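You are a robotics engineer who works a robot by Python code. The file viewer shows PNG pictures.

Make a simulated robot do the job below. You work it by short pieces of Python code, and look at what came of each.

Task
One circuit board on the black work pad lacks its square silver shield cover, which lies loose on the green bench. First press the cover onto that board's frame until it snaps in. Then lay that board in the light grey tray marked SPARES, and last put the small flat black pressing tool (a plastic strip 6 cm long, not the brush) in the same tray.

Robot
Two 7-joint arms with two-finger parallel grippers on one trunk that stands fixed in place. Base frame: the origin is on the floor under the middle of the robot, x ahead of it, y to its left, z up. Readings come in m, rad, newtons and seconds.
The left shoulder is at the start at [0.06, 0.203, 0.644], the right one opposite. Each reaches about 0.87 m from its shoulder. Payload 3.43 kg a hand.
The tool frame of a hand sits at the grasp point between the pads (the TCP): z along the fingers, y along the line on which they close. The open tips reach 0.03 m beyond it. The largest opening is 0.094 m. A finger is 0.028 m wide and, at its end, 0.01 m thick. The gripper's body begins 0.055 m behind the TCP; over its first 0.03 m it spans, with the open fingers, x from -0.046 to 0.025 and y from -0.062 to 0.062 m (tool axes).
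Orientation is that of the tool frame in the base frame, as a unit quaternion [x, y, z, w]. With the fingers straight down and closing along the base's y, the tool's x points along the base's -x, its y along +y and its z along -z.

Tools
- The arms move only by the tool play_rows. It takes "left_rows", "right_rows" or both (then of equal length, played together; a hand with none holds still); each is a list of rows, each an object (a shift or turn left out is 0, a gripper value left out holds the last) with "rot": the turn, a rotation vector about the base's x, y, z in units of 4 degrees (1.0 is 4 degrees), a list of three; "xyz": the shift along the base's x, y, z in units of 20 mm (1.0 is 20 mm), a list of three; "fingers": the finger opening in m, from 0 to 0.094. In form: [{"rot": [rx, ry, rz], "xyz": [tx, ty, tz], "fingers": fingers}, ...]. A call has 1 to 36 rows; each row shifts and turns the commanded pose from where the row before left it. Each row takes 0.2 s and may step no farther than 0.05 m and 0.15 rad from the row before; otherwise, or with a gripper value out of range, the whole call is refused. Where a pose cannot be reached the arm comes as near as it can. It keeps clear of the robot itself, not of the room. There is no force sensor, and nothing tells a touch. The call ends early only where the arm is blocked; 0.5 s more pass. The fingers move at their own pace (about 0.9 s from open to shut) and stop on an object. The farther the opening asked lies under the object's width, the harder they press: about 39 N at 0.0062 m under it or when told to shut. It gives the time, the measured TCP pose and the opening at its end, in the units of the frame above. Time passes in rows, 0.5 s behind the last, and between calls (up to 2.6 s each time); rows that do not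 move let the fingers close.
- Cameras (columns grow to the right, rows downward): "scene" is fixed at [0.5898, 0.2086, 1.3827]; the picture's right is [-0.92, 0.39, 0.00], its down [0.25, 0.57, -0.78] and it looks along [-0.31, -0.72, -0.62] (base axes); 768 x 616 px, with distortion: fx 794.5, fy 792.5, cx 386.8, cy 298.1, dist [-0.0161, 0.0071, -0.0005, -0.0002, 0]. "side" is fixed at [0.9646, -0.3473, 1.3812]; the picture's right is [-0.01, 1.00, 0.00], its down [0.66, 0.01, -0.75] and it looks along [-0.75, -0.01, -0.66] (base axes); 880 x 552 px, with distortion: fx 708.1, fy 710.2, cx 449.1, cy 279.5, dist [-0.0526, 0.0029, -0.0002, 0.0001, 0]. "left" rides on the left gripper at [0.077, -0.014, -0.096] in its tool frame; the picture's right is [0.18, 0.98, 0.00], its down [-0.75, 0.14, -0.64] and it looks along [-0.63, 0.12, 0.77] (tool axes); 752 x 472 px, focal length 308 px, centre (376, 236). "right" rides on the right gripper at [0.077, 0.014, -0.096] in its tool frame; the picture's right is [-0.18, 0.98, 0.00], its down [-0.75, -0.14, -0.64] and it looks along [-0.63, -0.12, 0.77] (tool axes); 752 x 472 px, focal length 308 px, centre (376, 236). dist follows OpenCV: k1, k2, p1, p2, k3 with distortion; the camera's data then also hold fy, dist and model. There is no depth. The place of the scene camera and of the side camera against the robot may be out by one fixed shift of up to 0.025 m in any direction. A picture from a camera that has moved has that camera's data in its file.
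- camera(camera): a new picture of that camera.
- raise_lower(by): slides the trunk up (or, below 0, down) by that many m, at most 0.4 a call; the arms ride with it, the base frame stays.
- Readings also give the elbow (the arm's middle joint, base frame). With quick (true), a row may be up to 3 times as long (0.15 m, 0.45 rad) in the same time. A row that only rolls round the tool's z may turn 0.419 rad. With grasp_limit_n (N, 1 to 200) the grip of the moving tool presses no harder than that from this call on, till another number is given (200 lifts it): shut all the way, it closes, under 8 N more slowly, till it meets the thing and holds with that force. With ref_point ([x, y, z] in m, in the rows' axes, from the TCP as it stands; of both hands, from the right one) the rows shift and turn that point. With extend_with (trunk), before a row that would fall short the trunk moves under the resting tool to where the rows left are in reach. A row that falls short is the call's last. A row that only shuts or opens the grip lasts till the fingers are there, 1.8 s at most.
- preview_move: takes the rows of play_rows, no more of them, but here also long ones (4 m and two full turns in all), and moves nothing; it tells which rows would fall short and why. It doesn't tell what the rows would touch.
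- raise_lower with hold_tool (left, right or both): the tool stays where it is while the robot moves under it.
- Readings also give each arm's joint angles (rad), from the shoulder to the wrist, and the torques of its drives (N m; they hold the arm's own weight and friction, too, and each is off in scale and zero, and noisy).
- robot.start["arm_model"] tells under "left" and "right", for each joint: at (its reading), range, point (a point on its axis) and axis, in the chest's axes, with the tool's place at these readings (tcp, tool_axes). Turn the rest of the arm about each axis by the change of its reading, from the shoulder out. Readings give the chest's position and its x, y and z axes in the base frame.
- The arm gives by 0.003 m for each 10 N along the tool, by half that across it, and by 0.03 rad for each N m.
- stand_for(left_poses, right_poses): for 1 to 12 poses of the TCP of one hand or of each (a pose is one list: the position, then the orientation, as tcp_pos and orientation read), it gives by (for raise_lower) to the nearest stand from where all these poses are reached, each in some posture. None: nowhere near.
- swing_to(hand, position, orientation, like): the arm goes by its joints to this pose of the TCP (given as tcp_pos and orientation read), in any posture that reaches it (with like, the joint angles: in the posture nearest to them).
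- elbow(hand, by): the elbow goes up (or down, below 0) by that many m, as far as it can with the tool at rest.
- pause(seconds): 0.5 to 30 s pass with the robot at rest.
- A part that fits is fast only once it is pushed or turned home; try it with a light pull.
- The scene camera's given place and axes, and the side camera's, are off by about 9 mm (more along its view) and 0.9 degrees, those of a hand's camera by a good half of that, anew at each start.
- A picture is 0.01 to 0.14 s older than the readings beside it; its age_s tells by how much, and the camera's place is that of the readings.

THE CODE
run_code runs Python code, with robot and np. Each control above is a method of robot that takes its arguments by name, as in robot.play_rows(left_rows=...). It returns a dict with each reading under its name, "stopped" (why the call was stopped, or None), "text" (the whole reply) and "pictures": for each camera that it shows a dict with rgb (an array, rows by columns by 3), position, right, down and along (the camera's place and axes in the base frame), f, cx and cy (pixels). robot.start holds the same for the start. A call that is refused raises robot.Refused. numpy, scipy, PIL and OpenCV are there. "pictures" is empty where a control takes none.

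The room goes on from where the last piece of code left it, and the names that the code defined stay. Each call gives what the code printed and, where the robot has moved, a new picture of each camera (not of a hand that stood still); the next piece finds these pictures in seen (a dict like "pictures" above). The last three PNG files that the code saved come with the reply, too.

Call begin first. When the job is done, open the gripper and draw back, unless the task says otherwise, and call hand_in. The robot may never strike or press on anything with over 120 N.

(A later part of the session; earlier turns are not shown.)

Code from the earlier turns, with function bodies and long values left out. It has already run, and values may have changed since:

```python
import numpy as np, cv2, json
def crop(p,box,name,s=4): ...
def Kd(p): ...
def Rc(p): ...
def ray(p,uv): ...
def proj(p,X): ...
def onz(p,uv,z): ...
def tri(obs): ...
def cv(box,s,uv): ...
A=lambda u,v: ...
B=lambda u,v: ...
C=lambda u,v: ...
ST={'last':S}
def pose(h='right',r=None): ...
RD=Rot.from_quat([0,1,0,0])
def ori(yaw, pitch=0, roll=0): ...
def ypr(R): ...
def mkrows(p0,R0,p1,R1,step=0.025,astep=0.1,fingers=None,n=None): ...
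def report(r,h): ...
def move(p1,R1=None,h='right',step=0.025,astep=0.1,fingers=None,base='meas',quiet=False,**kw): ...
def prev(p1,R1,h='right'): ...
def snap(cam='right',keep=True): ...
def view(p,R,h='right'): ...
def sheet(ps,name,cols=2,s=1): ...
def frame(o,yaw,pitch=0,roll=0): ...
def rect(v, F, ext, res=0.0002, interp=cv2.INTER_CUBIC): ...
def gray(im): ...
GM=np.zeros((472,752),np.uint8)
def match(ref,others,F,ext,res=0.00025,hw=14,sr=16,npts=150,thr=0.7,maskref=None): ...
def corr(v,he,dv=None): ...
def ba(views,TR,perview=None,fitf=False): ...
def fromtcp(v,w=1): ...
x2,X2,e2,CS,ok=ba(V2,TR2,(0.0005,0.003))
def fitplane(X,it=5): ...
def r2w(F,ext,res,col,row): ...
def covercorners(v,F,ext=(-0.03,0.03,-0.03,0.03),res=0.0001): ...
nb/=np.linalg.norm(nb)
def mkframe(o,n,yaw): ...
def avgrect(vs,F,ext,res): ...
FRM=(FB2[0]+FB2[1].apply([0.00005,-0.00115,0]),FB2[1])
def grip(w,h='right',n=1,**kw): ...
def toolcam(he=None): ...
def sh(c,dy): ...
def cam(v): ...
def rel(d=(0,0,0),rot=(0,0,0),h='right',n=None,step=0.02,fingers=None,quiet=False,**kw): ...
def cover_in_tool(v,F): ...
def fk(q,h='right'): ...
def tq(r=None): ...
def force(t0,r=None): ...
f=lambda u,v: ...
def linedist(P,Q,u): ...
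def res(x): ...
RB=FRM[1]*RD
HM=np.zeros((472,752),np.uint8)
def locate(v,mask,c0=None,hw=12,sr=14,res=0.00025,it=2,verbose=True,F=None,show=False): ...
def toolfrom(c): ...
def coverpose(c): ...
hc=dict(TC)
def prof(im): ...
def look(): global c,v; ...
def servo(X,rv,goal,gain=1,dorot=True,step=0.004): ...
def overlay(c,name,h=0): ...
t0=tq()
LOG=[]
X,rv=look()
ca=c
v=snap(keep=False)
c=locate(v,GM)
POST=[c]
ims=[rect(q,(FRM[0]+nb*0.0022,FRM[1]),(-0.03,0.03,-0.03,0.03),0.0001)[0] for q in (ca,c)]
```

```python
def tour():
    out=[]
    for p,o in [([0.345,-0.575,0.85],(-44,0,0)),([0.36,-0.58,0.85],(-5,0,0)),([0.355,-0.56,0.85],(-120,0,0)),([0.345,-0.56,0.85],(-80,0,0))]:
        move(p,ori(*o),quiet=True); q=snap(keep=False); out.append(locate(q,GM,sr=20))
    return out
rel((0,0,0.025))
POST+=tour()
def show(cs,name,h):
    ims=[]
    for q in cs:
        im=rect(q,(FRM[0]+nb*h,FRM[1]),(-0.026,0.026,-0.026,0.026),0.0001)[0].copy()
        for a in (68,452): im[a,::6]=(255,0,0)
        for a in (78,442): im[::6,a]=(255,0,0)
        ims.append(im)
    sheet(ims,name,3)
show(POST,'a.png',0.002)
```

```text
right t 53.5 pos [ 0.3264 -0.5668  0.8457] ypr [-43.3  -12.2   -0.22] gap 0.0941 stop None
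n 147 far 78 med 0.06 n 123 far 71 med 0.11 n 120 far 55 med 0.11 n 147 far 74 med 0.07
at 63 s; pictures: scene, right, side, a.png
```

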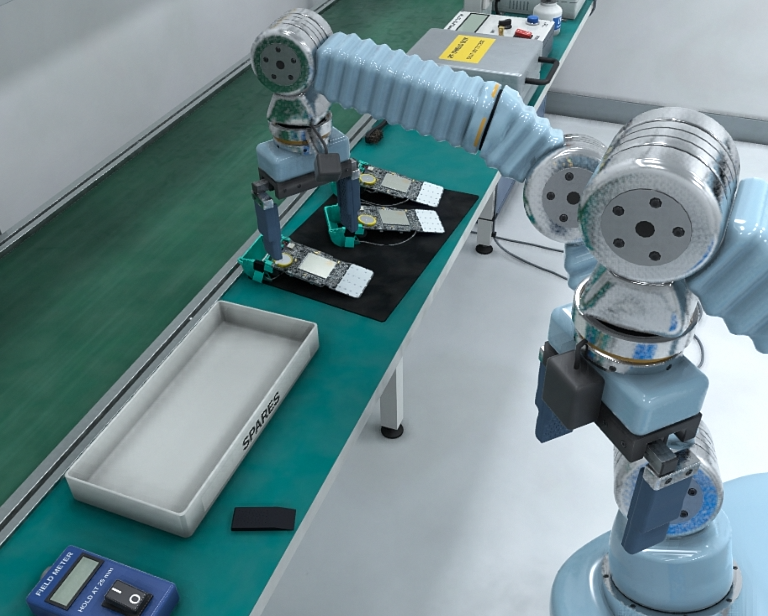

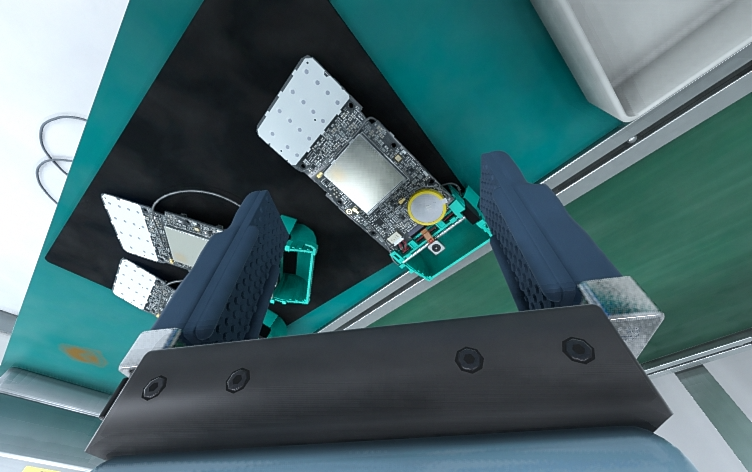

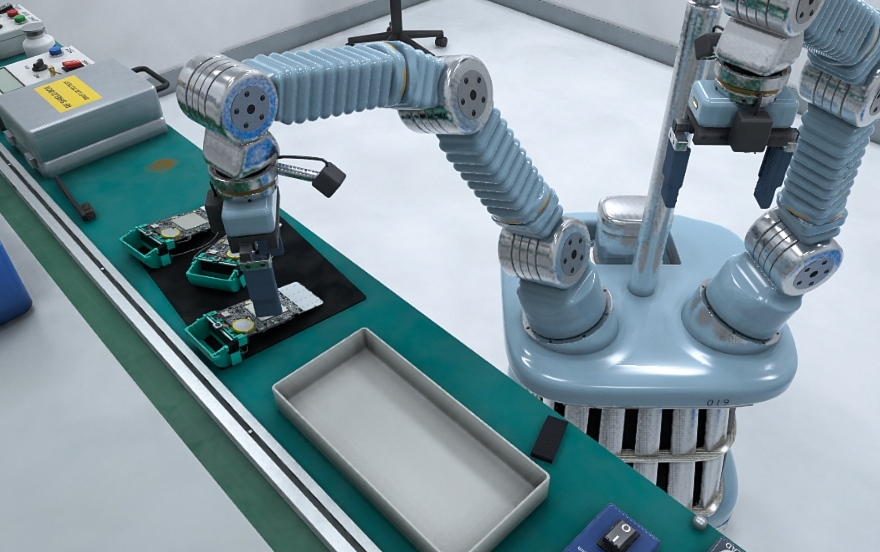

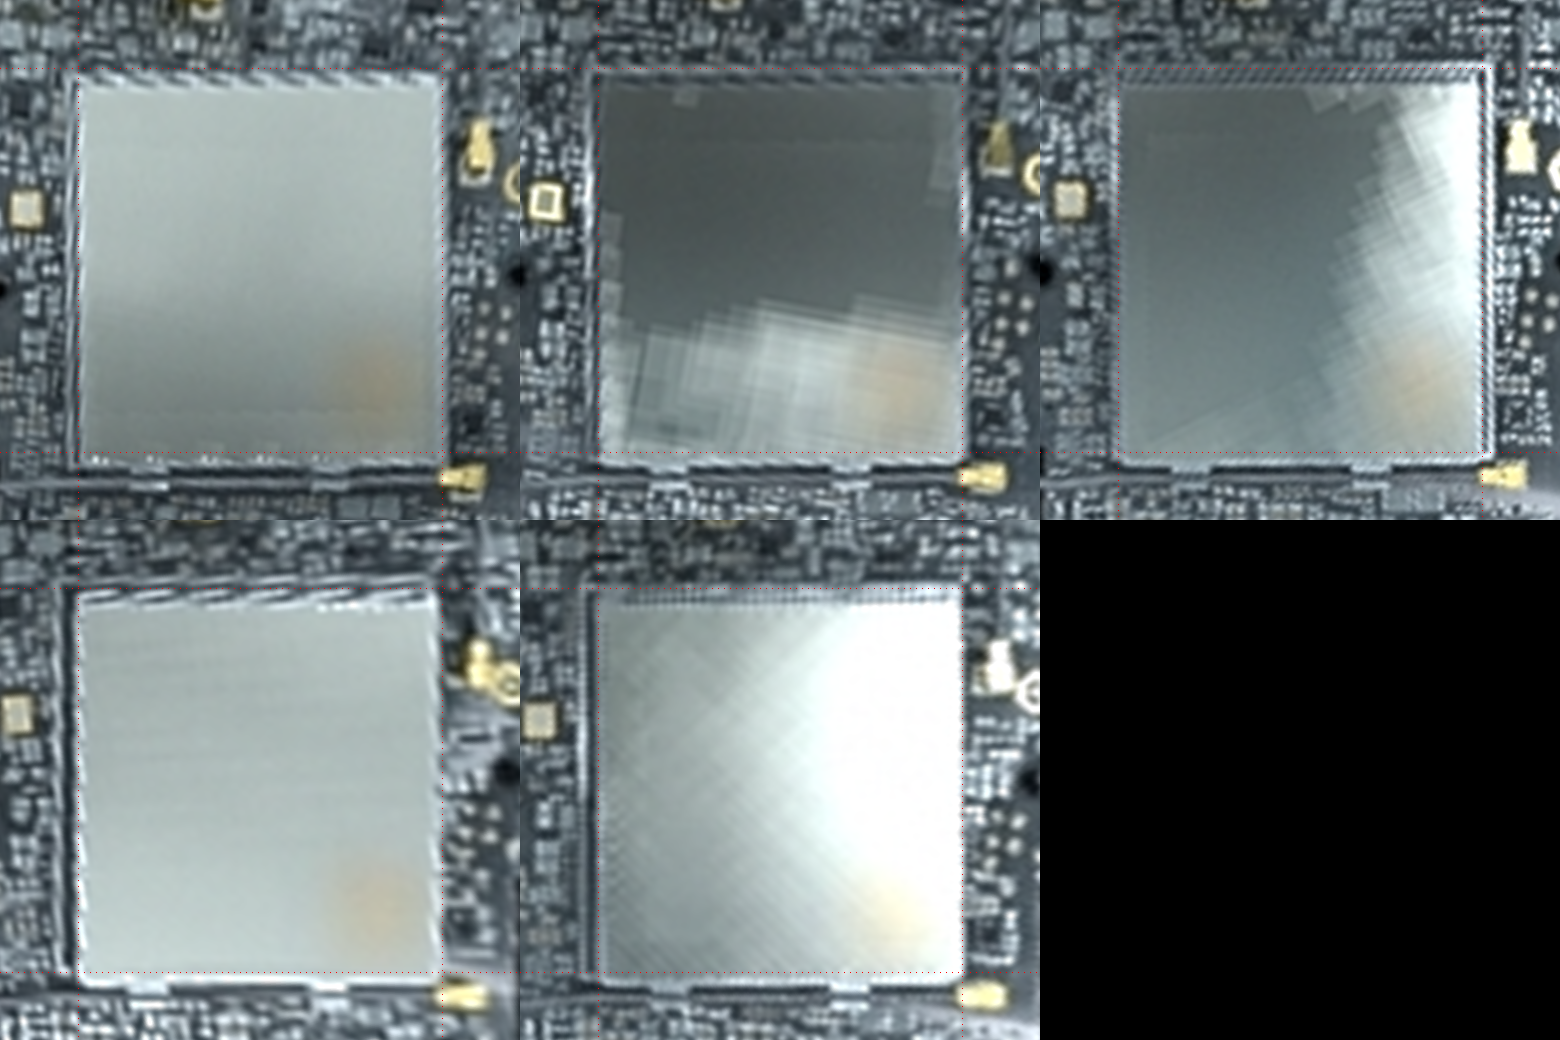

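```python
# middle board: rough pose from hand-picked points in view CS[1], then refine on the texture
c1=CS[1]
def b2(uv_mid,uv_own,h):
    o,r=ray(c1,uv_own); X=o+r*(((FRM[0]+nb*h-o)@nb)/(r@nb)); return X,uv_mid
l=lambda x,y,h:FRM[0]+FRM[1].apply([x,y,h])
c5=POST[0]
P3=np.array([l(.019,.018,.002),l(.019,-.018,.002),l(-.019,-.018,.002),l(-.019,.018,.002)])
def midcam(cc,uv):
    K,d=Kd(cc); out=cv2.solvePnPGeneric(P3,np.array(uv,float),K,d,flags=cv2.SOLVEPNP_IPPE)
    best=None
    for rv_,tv in zip(out[1],out[2]):
        Rm=cv2.Rodrigues(rv_)[0]; q=dict(cc); q['position']=(-Rm.T@tv)[:,0]; q['right'],q['down'],q['along']=Rm
        nz=(Rc(cc)@Rc(q).T@nb)
        if best is None or abs(nz[2]-0.978)<best[0]: best=(abs(nz[2]-0.978),q,nz)
    print(best[2]); return best[1]
q=midcam(c1,[(142,122),(111,156),(54,106),(84,63)])
q=locate(q,GM,c0=q,sr=24,it=3)
Rm=Rc(q)@Rc(c1).T; tm=q['position']-Rm@c1['position']
def tomid(cc):
    q=dict(cc); q['position']=Rm@cc['position']+tm; q['right'],q['down'],q['along']=(Rm@Rc(cc)).T
    return locate(q,GM,c0=q,sr=16,it=2)
MID=[tomid(x) for x in (CS[1],CS[0],CS[5],CS[6],POST[0],POST[1])]
show(MID,'a.png',0.002)
```

```text
[-0.1677  0.1358  0.9764]
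n 89 far 55 med 0.19 n 89 far 55 med 0.19 n 113 far 54 med 0.12 n 54 far 50 med 0.18 n 62 far 61 med 0.24 n 53 far 49 med 0.22 n 78 far 55 med 0.23
at 63 s; pictures: a.png
```

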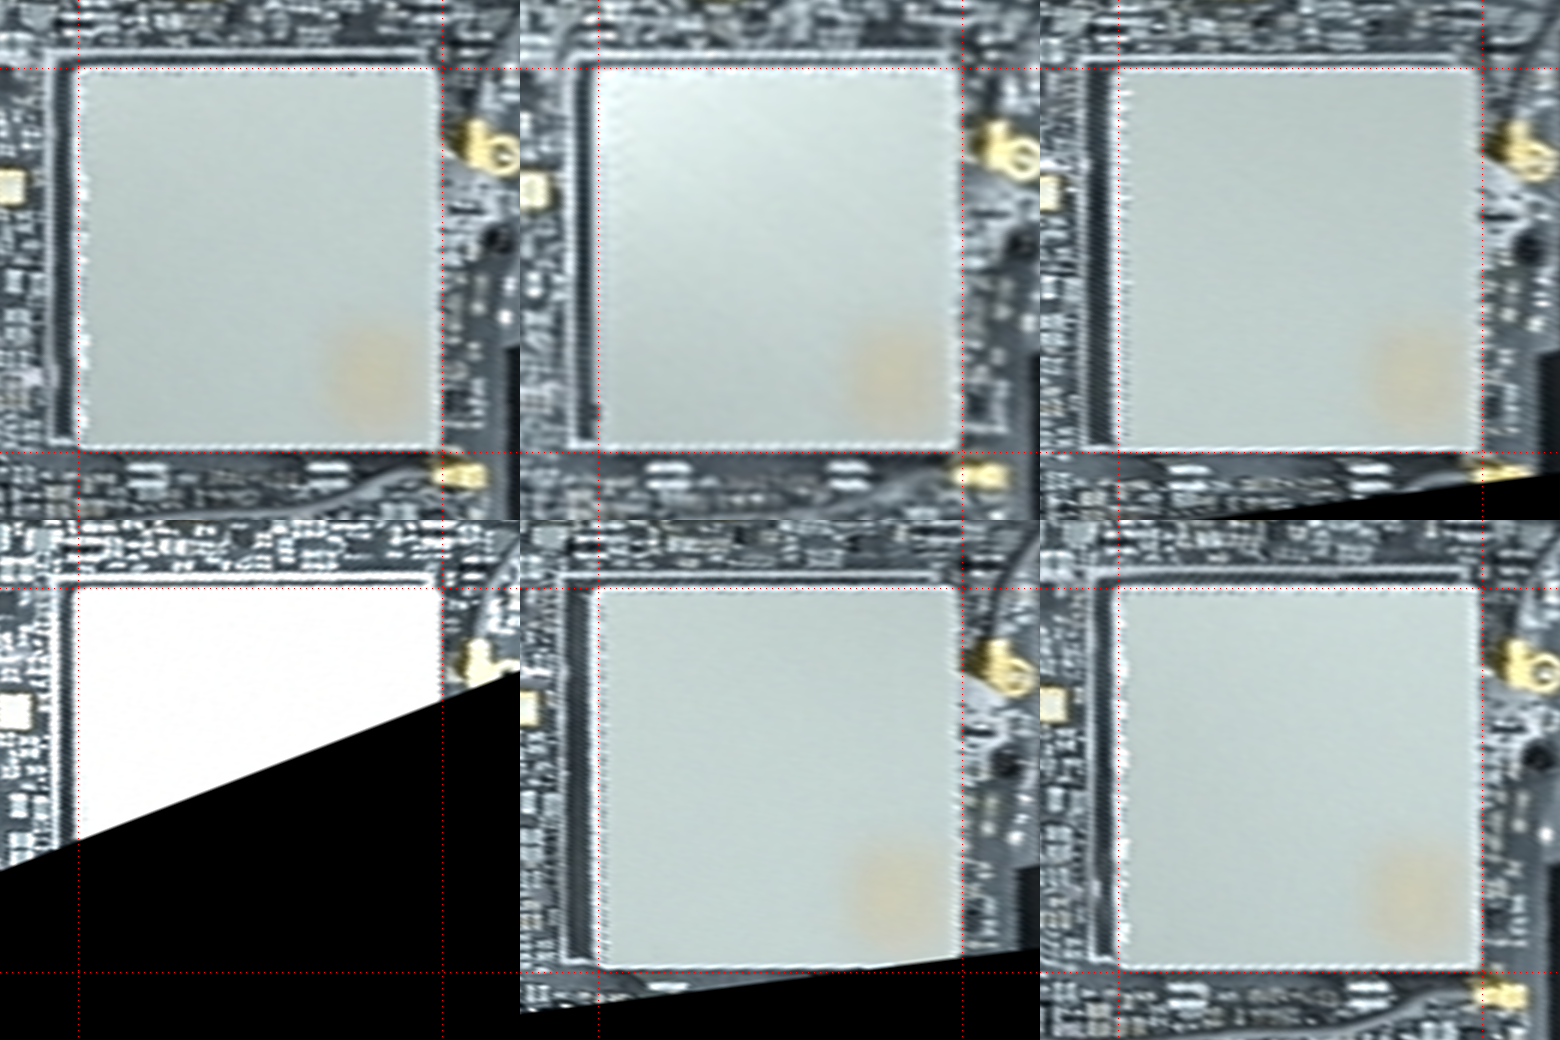

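```python
move(FRM[0]+nb*0.07,RB)
grip(0.0,grasp_limit_n=15)
CM=np.zeros((472,752),np.uint8)
cv2.fillPoly(CM,[np.array([(80,472),(80,440),(145,346),(298,330),(312,300),(328,212),(340,205),(346,172),(392,165),(400,200),(411,205),(430,316),(605,300),(680,420),(704,472)])],1)
HM_hold=HM; HM=CM
COVT=np.array([0,0.0005,0.0272]); COVR=RD.inv()
move(FRM[0]+FRM[1].apply([-0.0014,0,0.016])-RB.apply(COVT),RB,step=0.01)
X,rv=look(); servo(X,rv,(-0.001,0,0.008)); X,rv=look(); servo(X,rv,(-0.001,0,0.006)); X,rv=look()
t0=tq(); PR=[c]
for i in range(8):
    rel(FRM[1].apply([0,0,-0.0007]),quiet=True); X,rv=look(); F=FRM[1].inv().apply(force(t0)); print('   F',F.round(1)); PR.append(c)
    if F[2]>2.5: break
show([PR[0],PR[-2],PR[-1]],'a.png',0.002)
```

```text
right t 64.8 pos [ 0.3258 -0.5657  0.8378] ypr [-43.77 -12.07   0.77] gap 0.0941 stop None
right t 69.6 pos [ 0.327  -0.5655  0.8385] ypr [-43.82 -11.77   0.28] gap 0.0 stop None
right t 70.7 pos [ 0.3282 -0.5701  0.8108] ypr [-43.74 -12.05   0.51] gap 0.0 stop None
n 94 far 23 med 0.11 cover top in frame mm [-1.81 -0.55 14.4 ] rot [ 0.15 -0.1  -0.09]
n 91 far 22 med 0.11 cover top in frame mm [-0.94 -0.72  8.61] rot [ 0.21 -0.17 -0.08]
n 93 far 22 med 0.11 cover top in frame mm [-0.54 -0.1   6.17] rot [-0.43  0.13  0.04]
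n 94 far 22 med 0.11 cover top in frame mm [-0.9   0.6   5.04] rot [-0.47  0.24  0.03]
   F [-0.6  0.9  1.1]
n 91 far 23 med 0.12 cover top in frame mm [-0.71  0.13  5.09] rot [-0.44  0.26  0.02]
   F [0.1 0.2 0.5]
n 93 far 23 med 0.12 cover top in frame mm [-0.09  0.18  4.28] rot [-0.48  0.24  0.03]
   F [-0.1  0.5  0.1]
n 91 far 22 med 0.13 cover top in frame mm [-0.78  0.23  3.33] rot [-0.42  0.26  0.04]
   F [ 0.6  0.2 -0.1]
n 93 far 23 med 0.12 cover top in frame mm [-1.01  0.29  3.16] rot [-0.5   0.14  0.04]
   F [-0.8  0.5  2.4]
n 92 far 22 med 0.12 cover top in frame mm [0.01 0.24 3.08] rot [-0.39  0.17  0.04]
   F [2.5 1.  4.2]
at 75 s; pictures: scene, right, side, a.png
```

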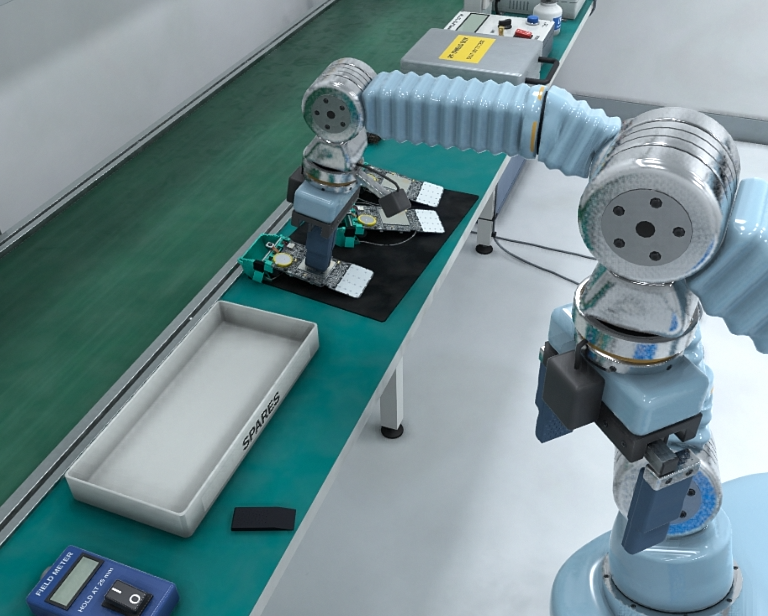

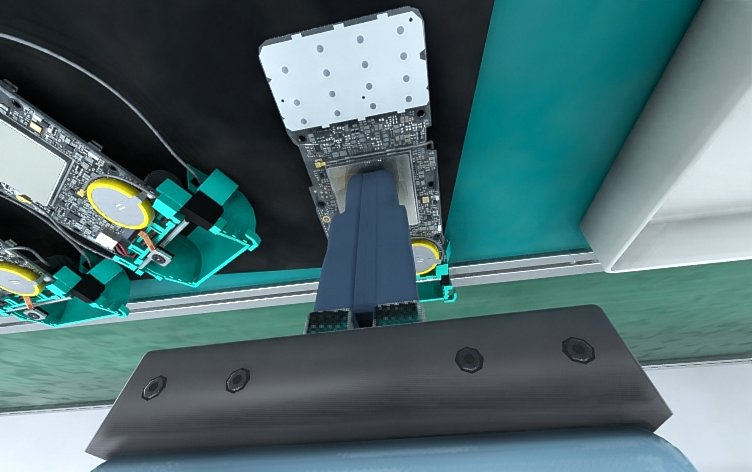

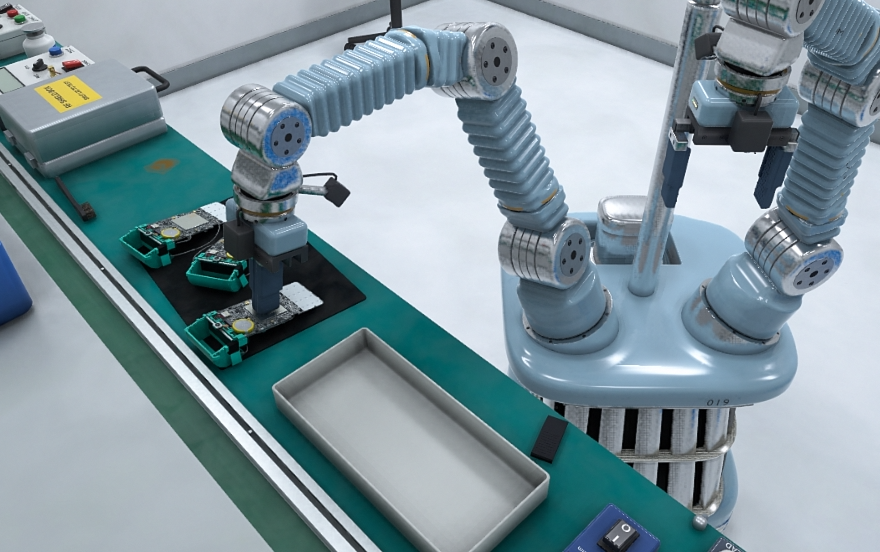

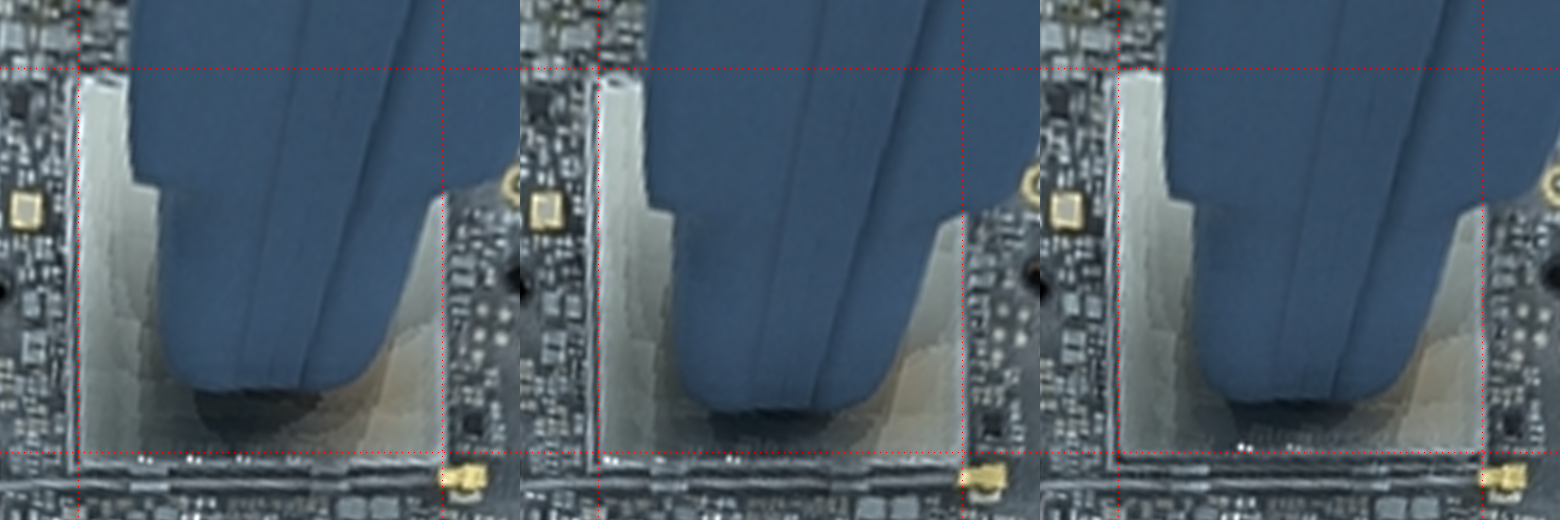

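```python
PR=[c]
for i in range(6):
    d=np.r_[np.clip(0.6*(np.array([0.0004,0.0002])-X[:2]),-0.0004,0.0004),-0.001]
    rel(FRM[1].apply(d),quiet=True); X,rv=look(); F=FRM[1].inv().apply(force(t0)); print('   F',F.round(1),pose()[0]); PR.append(c)
    if abs(X[0]-0.0004)>0.0012 or abs(X[1])>0.0012: break
show(PR[1:],'a.png',0.002)
```

```text
n 90 far 22 med 0.12 cover top in frame mm [-0.12  0.14  3.1 ] rot [-0.31  0.1   0.04]
   F [0.8 0.7 4.5] [ 0.3321 -0.5723  0.8006]
n 93 far 23 med 0.12 cover top in frame mm [-0.38  0.03  3.05] rot [-0.44  0.08  0.05]
   F [2.2 0.9 6.5] [ 0.332  -0.5723  0.8006]
n 90 far 22 med 0.12 cover top in frame mm [-0.5  -0.07  3.02] rot [-0.41  0.19  0.03]
   F [-0.2  0.3  9.8] [ 0.3319 -0.5723  0.8005]
n 90 far 22 med 0.13 cover top in frame mm [-0.48 -0.07  2.94] rot [-0.42  0.16  0.01]
   F [-1.8 -0.6 11.6] [ 0.332  -0.5724  0.8004]
n 90 far 22 med 0.12 cover top in frame mm [-0.47 -0.07  2.89] rot [-0.46  0.12  0.02]
   F [-2.3 -0.5 12.7] [ 0.3321 -0.5724  0.8004]
n 90 far 22 med 0.12 cover top in frame mm [-0.47 -0.08  2.91] rot [-0.42  0.16  0.04]
   F [-6.5  0.8 15. ] [ 0.3335 -0.5733  0.7989]
at 77 s; pictures: scene, side, a.png
```

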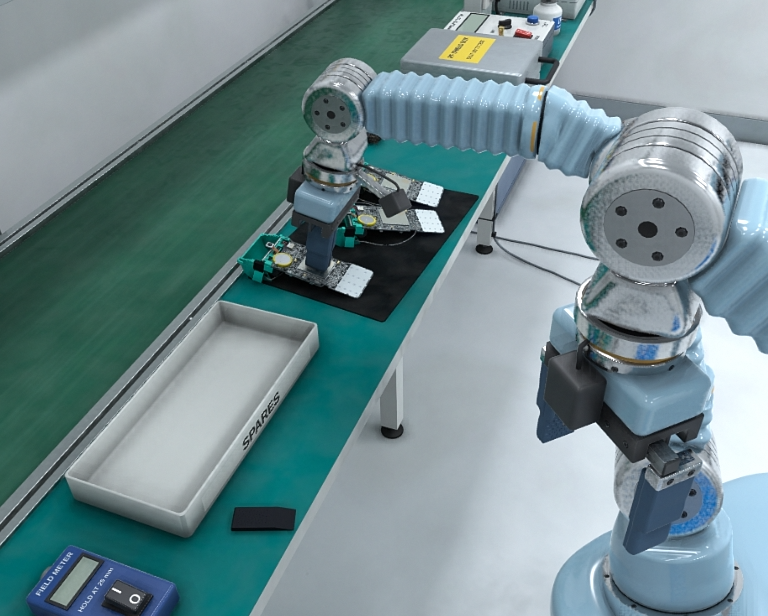

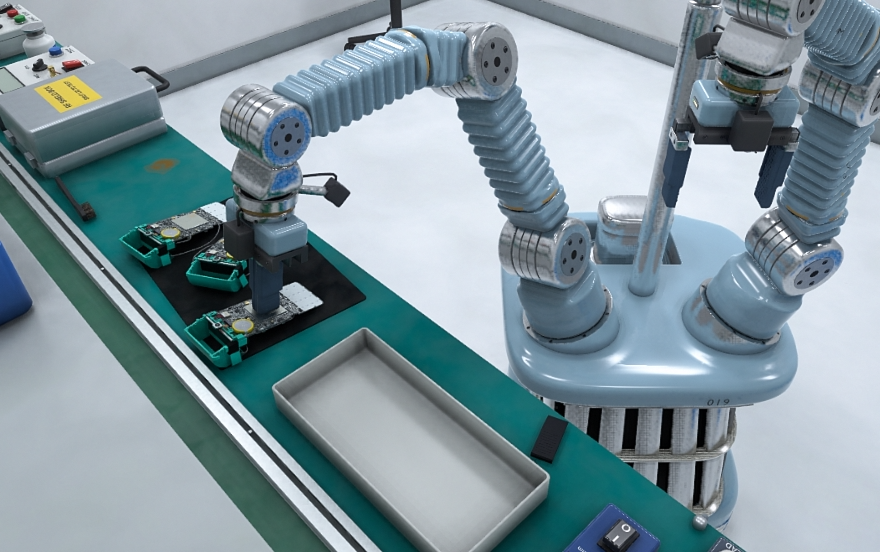

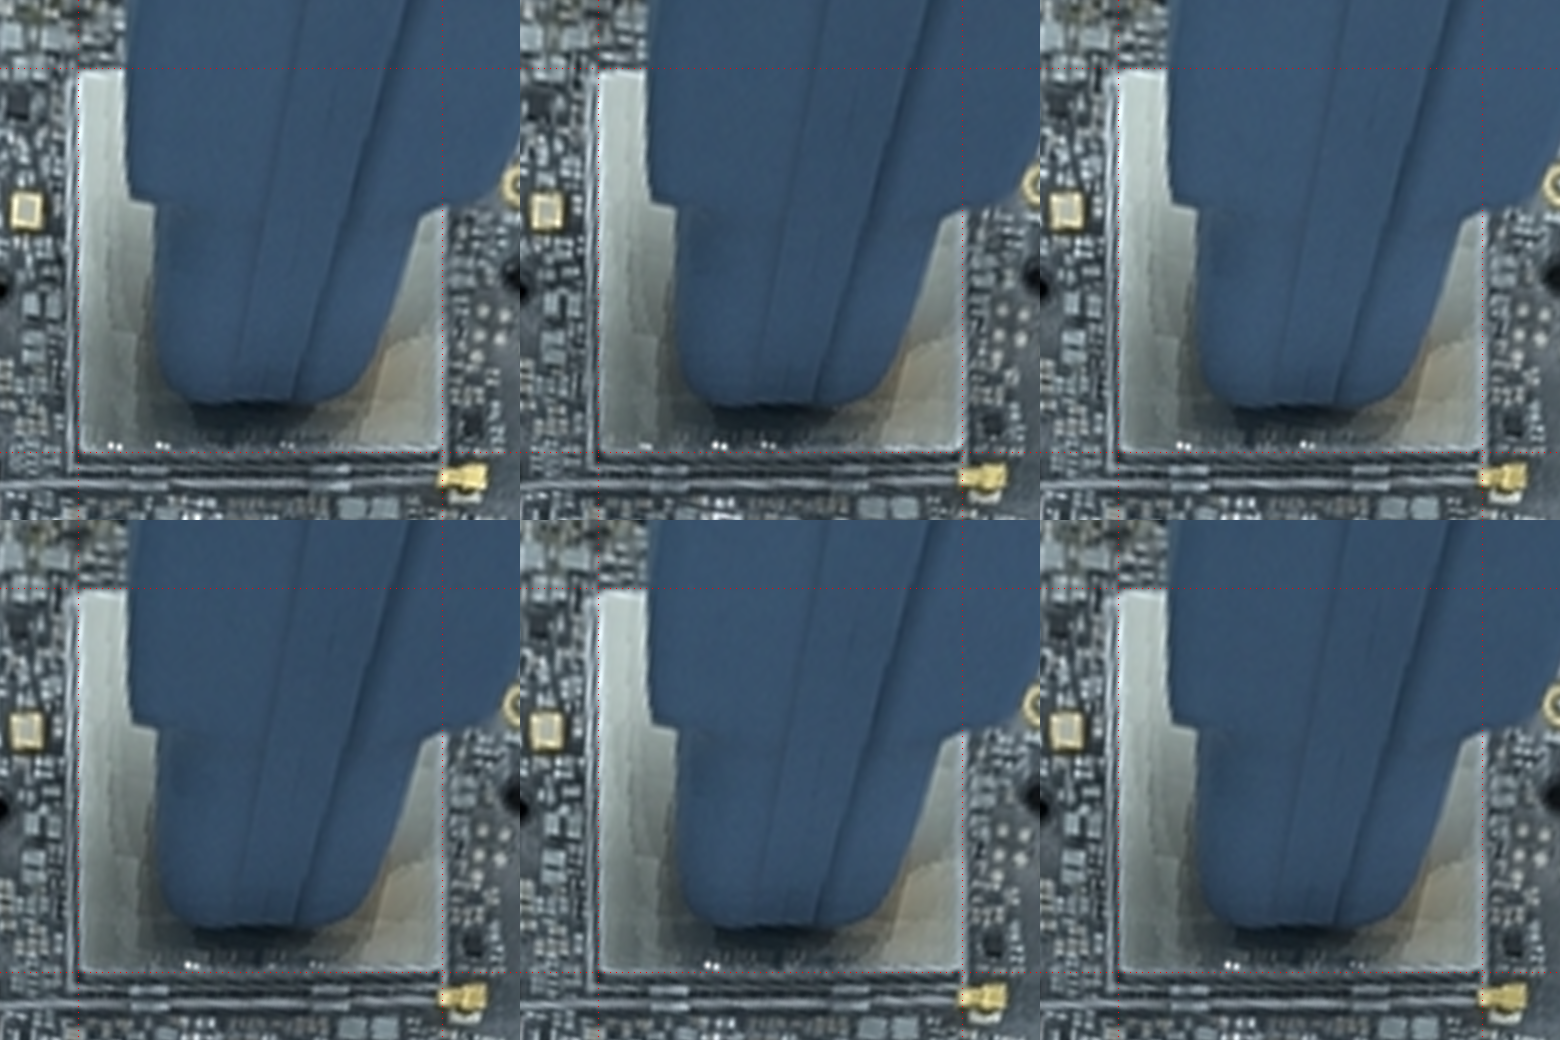

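```python
PR=[]
for i in range(4):
    rel(np.array([0,0,-0.001])+FRM[1].apply([-0.0002,0,0]),quiet=True); X,rv=look(); F=FRM[1].inv().apply(force(t0)); print('   F',F.round(1),pose()[0]); PR.append(c)
    if F[2]>25: break
r=robot.pause(seconds=1); ST['last']=r
for i in range(3):
    rel(nb*0.004+FRM[1].apply([-0.0004,0,0]),step=0.002,quiet=True); X,rv=look(); F=FRM[1].inv().apply(force(t0)); print('   F',F.round(1),pose()[0]); 
PR.append(c)
rel(nb*0.012,step=0.004)
grip(0.043,grasp_limit_n=200)
v=snap(keep=False); c=locate(v,HM_hold); PR.append(c)
show(PR[-6:],'a.png',0.002)
```

```text
n 89 far 22 med 0.13 cover top in frame mm [-0.47 -0.09  2.9 ] rot [-0.4   0.24  0.02]
   F [-3.1  0.5 18. ] [ 0.3336 -0.5734  0.7988]
n 90 far 22 med 0.13 cover top in frame mm [-0.47 -0.08  2.77] rot [-0.41  0.1   0.02]
   F [ 1.3 -1.3 20.2] [ 0.3336 -0.5733  0.7988]
n 89 far 21 med 0.12 cover top in frame mm [-0.48 -0.08  2.81] rot [-0.43 -0.11  0.02]
   F [ 2.1 -1.2 22. ] [ 0.3336 -0.5733  0.7987]
n 89 far 21 med 0.11 cover top in frame mm [-0.49 -0.08  2.82] rot [-0.42 -0.2   0.03]
   F [ 2.9 -1.3 23.8] [ 0.3336 -0.5733  0.7987]
n 89 far 21 med 0.11 cover top in frame mm [-0.68 -0.09  2.87] rot [-0.42 -0.18  0.06]
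   F [ 1.4 -0.4 15.3] [ 0.3336 -0.5733  0.7988]
n 89 far 22 med 0.12 cover top in frame mm [-1.01 -0.09  3.04] rot [-0.49 -0.01  0.06]
   F [ 0.3 -1.1  5.6] [ 0.3335 -0.573   0.7989]
n 92 far 22 med 0.12 cover top in frame mm [-2.35  0.41  4.02] rot [-0.42  0.19  0.09]
   F [-0.7  0.1  0.8] [ 0.332  -0.5698  0.8001]
right t 83.6 pos [ 0.3277 -0.5691  0.8136] ypr [-43.51 -11.72  -0.27] gap 0.0 stop None
right t 84.3 pos [ 0.3293 -0.569   0.8144] ypr [-43.52 -11.57  -0.2 ] gap 0.0432 stop None
n 84 far 21 med 0.11
at 84 s; pictures: scene, right, side, a.png
```

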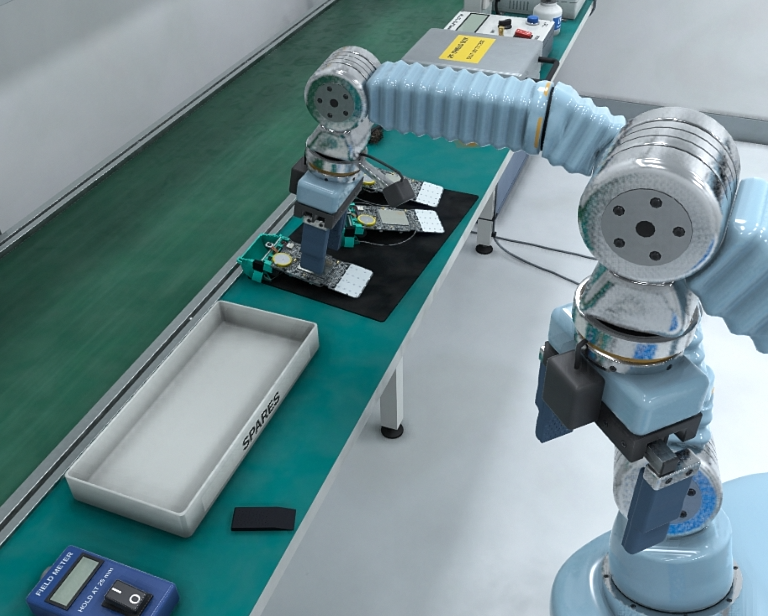

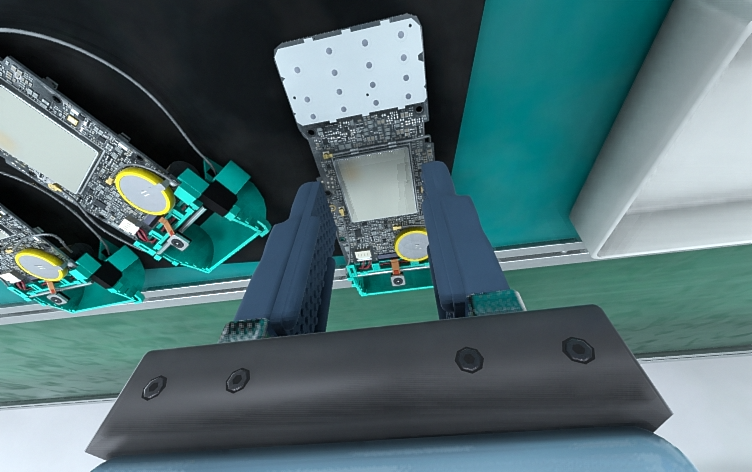

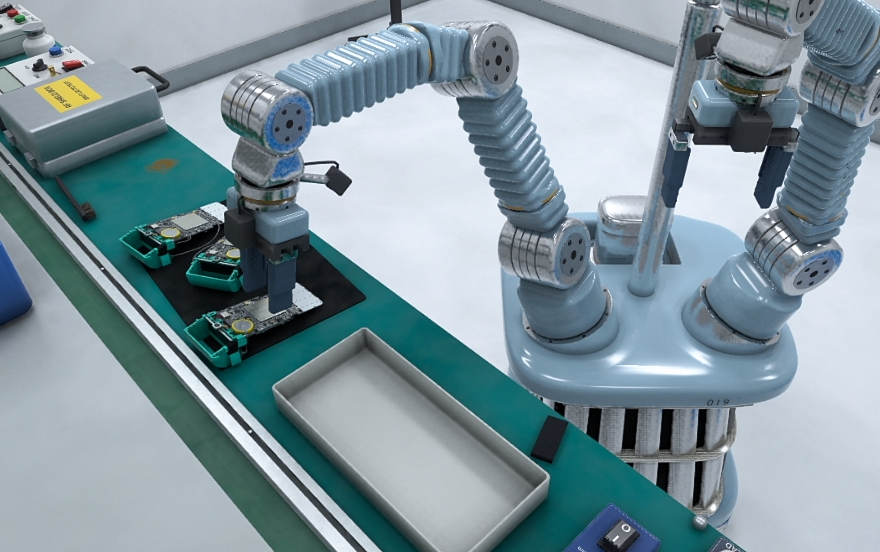

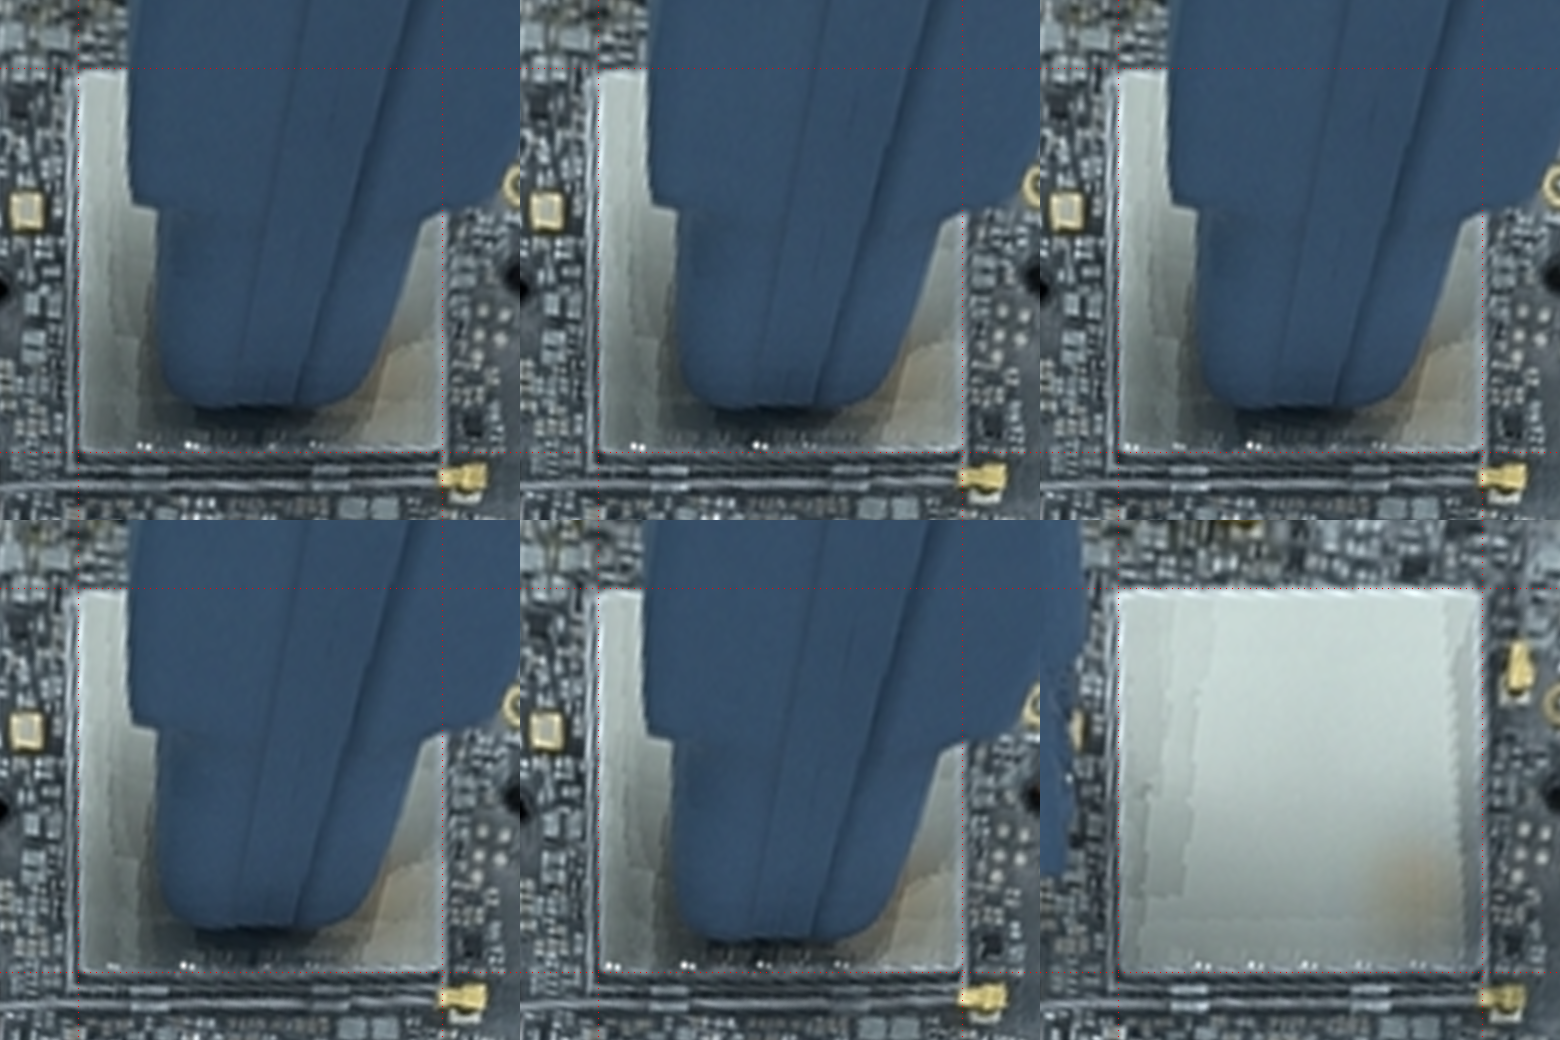

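```python
HM=HM_hold.copy()
cv2.fillPoly(HM,[np.array([(405,150),(452,155),(480,198),(528,292),(428,318)])],1); cv2.fillPoly(HM,[np.array([(297,178),(330,175),(330,330),(218,325),(266,220)])],1)
COVT=np.array([0,0.0005,0.0272])
X,rv=look(); servo(X,rv,(0,0,0.007)); X,rv=look(); servo(X,rv,(0,0,0.004)); X,rv=look(); t0=tq()
for i in range(6):
    d=np.r_[np.clip(-0.5*X[:2],-0.0003,0.0003),-0.0007]
    rel(FRM[1].apply(d),quiet=True); X,rv=look(); F=FRM[1].inv().apply(force(t0)); print('   F',F.round(1))
    if X[2]<0.0014 or F[2]>2.5: break
grip(0.0,grasp_limit_n=8); X,rv=look()
s0=snap('side',False); sc0=snap('scene',False); c0=c
rel((0,0,0.004),step=0.001); X,rv=look()
s1=snap('side',False); sc1=snap('scene',False)
sheet([q['rgb'][260:380,175:335] for q in (s0,s1)]+[q['rgb'][200:320,225:385] for q in (sc0,sc1)],'a.png',2,5)
show([c0,c],'b.png',0.002)
```

```text
n 84 far 21 med 0.11 cover top in frame mm [-3.03 -0.22 17.43] rot [-0.29  0.21  0.11]
n 78 far 19 med 0.12 cover top in frame mm [-0.1  -0.52  7.36] rot [-0.12 -0.12  0.09]
n 78 far 20 med 0.14 cover top in frame mm [0.45 0.59 2.99] rot [ 0.33  0.15 -0.03]
n 78 far 21 med 0.13 cover top in frame mm [0.46 0.6  2.99] rot [ 0.34  0.13 -0.01]
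   F [0.1 1.5 1.8]
n 79 far 22 med 0.13 cover top in frame mm [0.39 0.37 2.91] rot [0.33 0.07 0.  ]
   F [0.7 1.4 4.7]
right t 88.3 pos [ 0.3331 -0.5729  0.7993] ypr [-43.69 -11.86   0.05] gap 0.0356 stop None
n 82 far 24 med 0.13 cover top in frame mm [-0.58  0.01  2.43] rot [ 0.04 -0.    0.27]
right t 90.2 pos [ 0.3333 -0.573   0.8023] ypr [-43.72 -11.88   0.31] gap 0.0149 stop None
n 67 far 8 med 0.11 cover top in frame mm [-0.19 -0.    5.98] rot [ 0.25 -0.07  0.64]
at 91 s; pictures: scene, right, side, a.png, b.png
```

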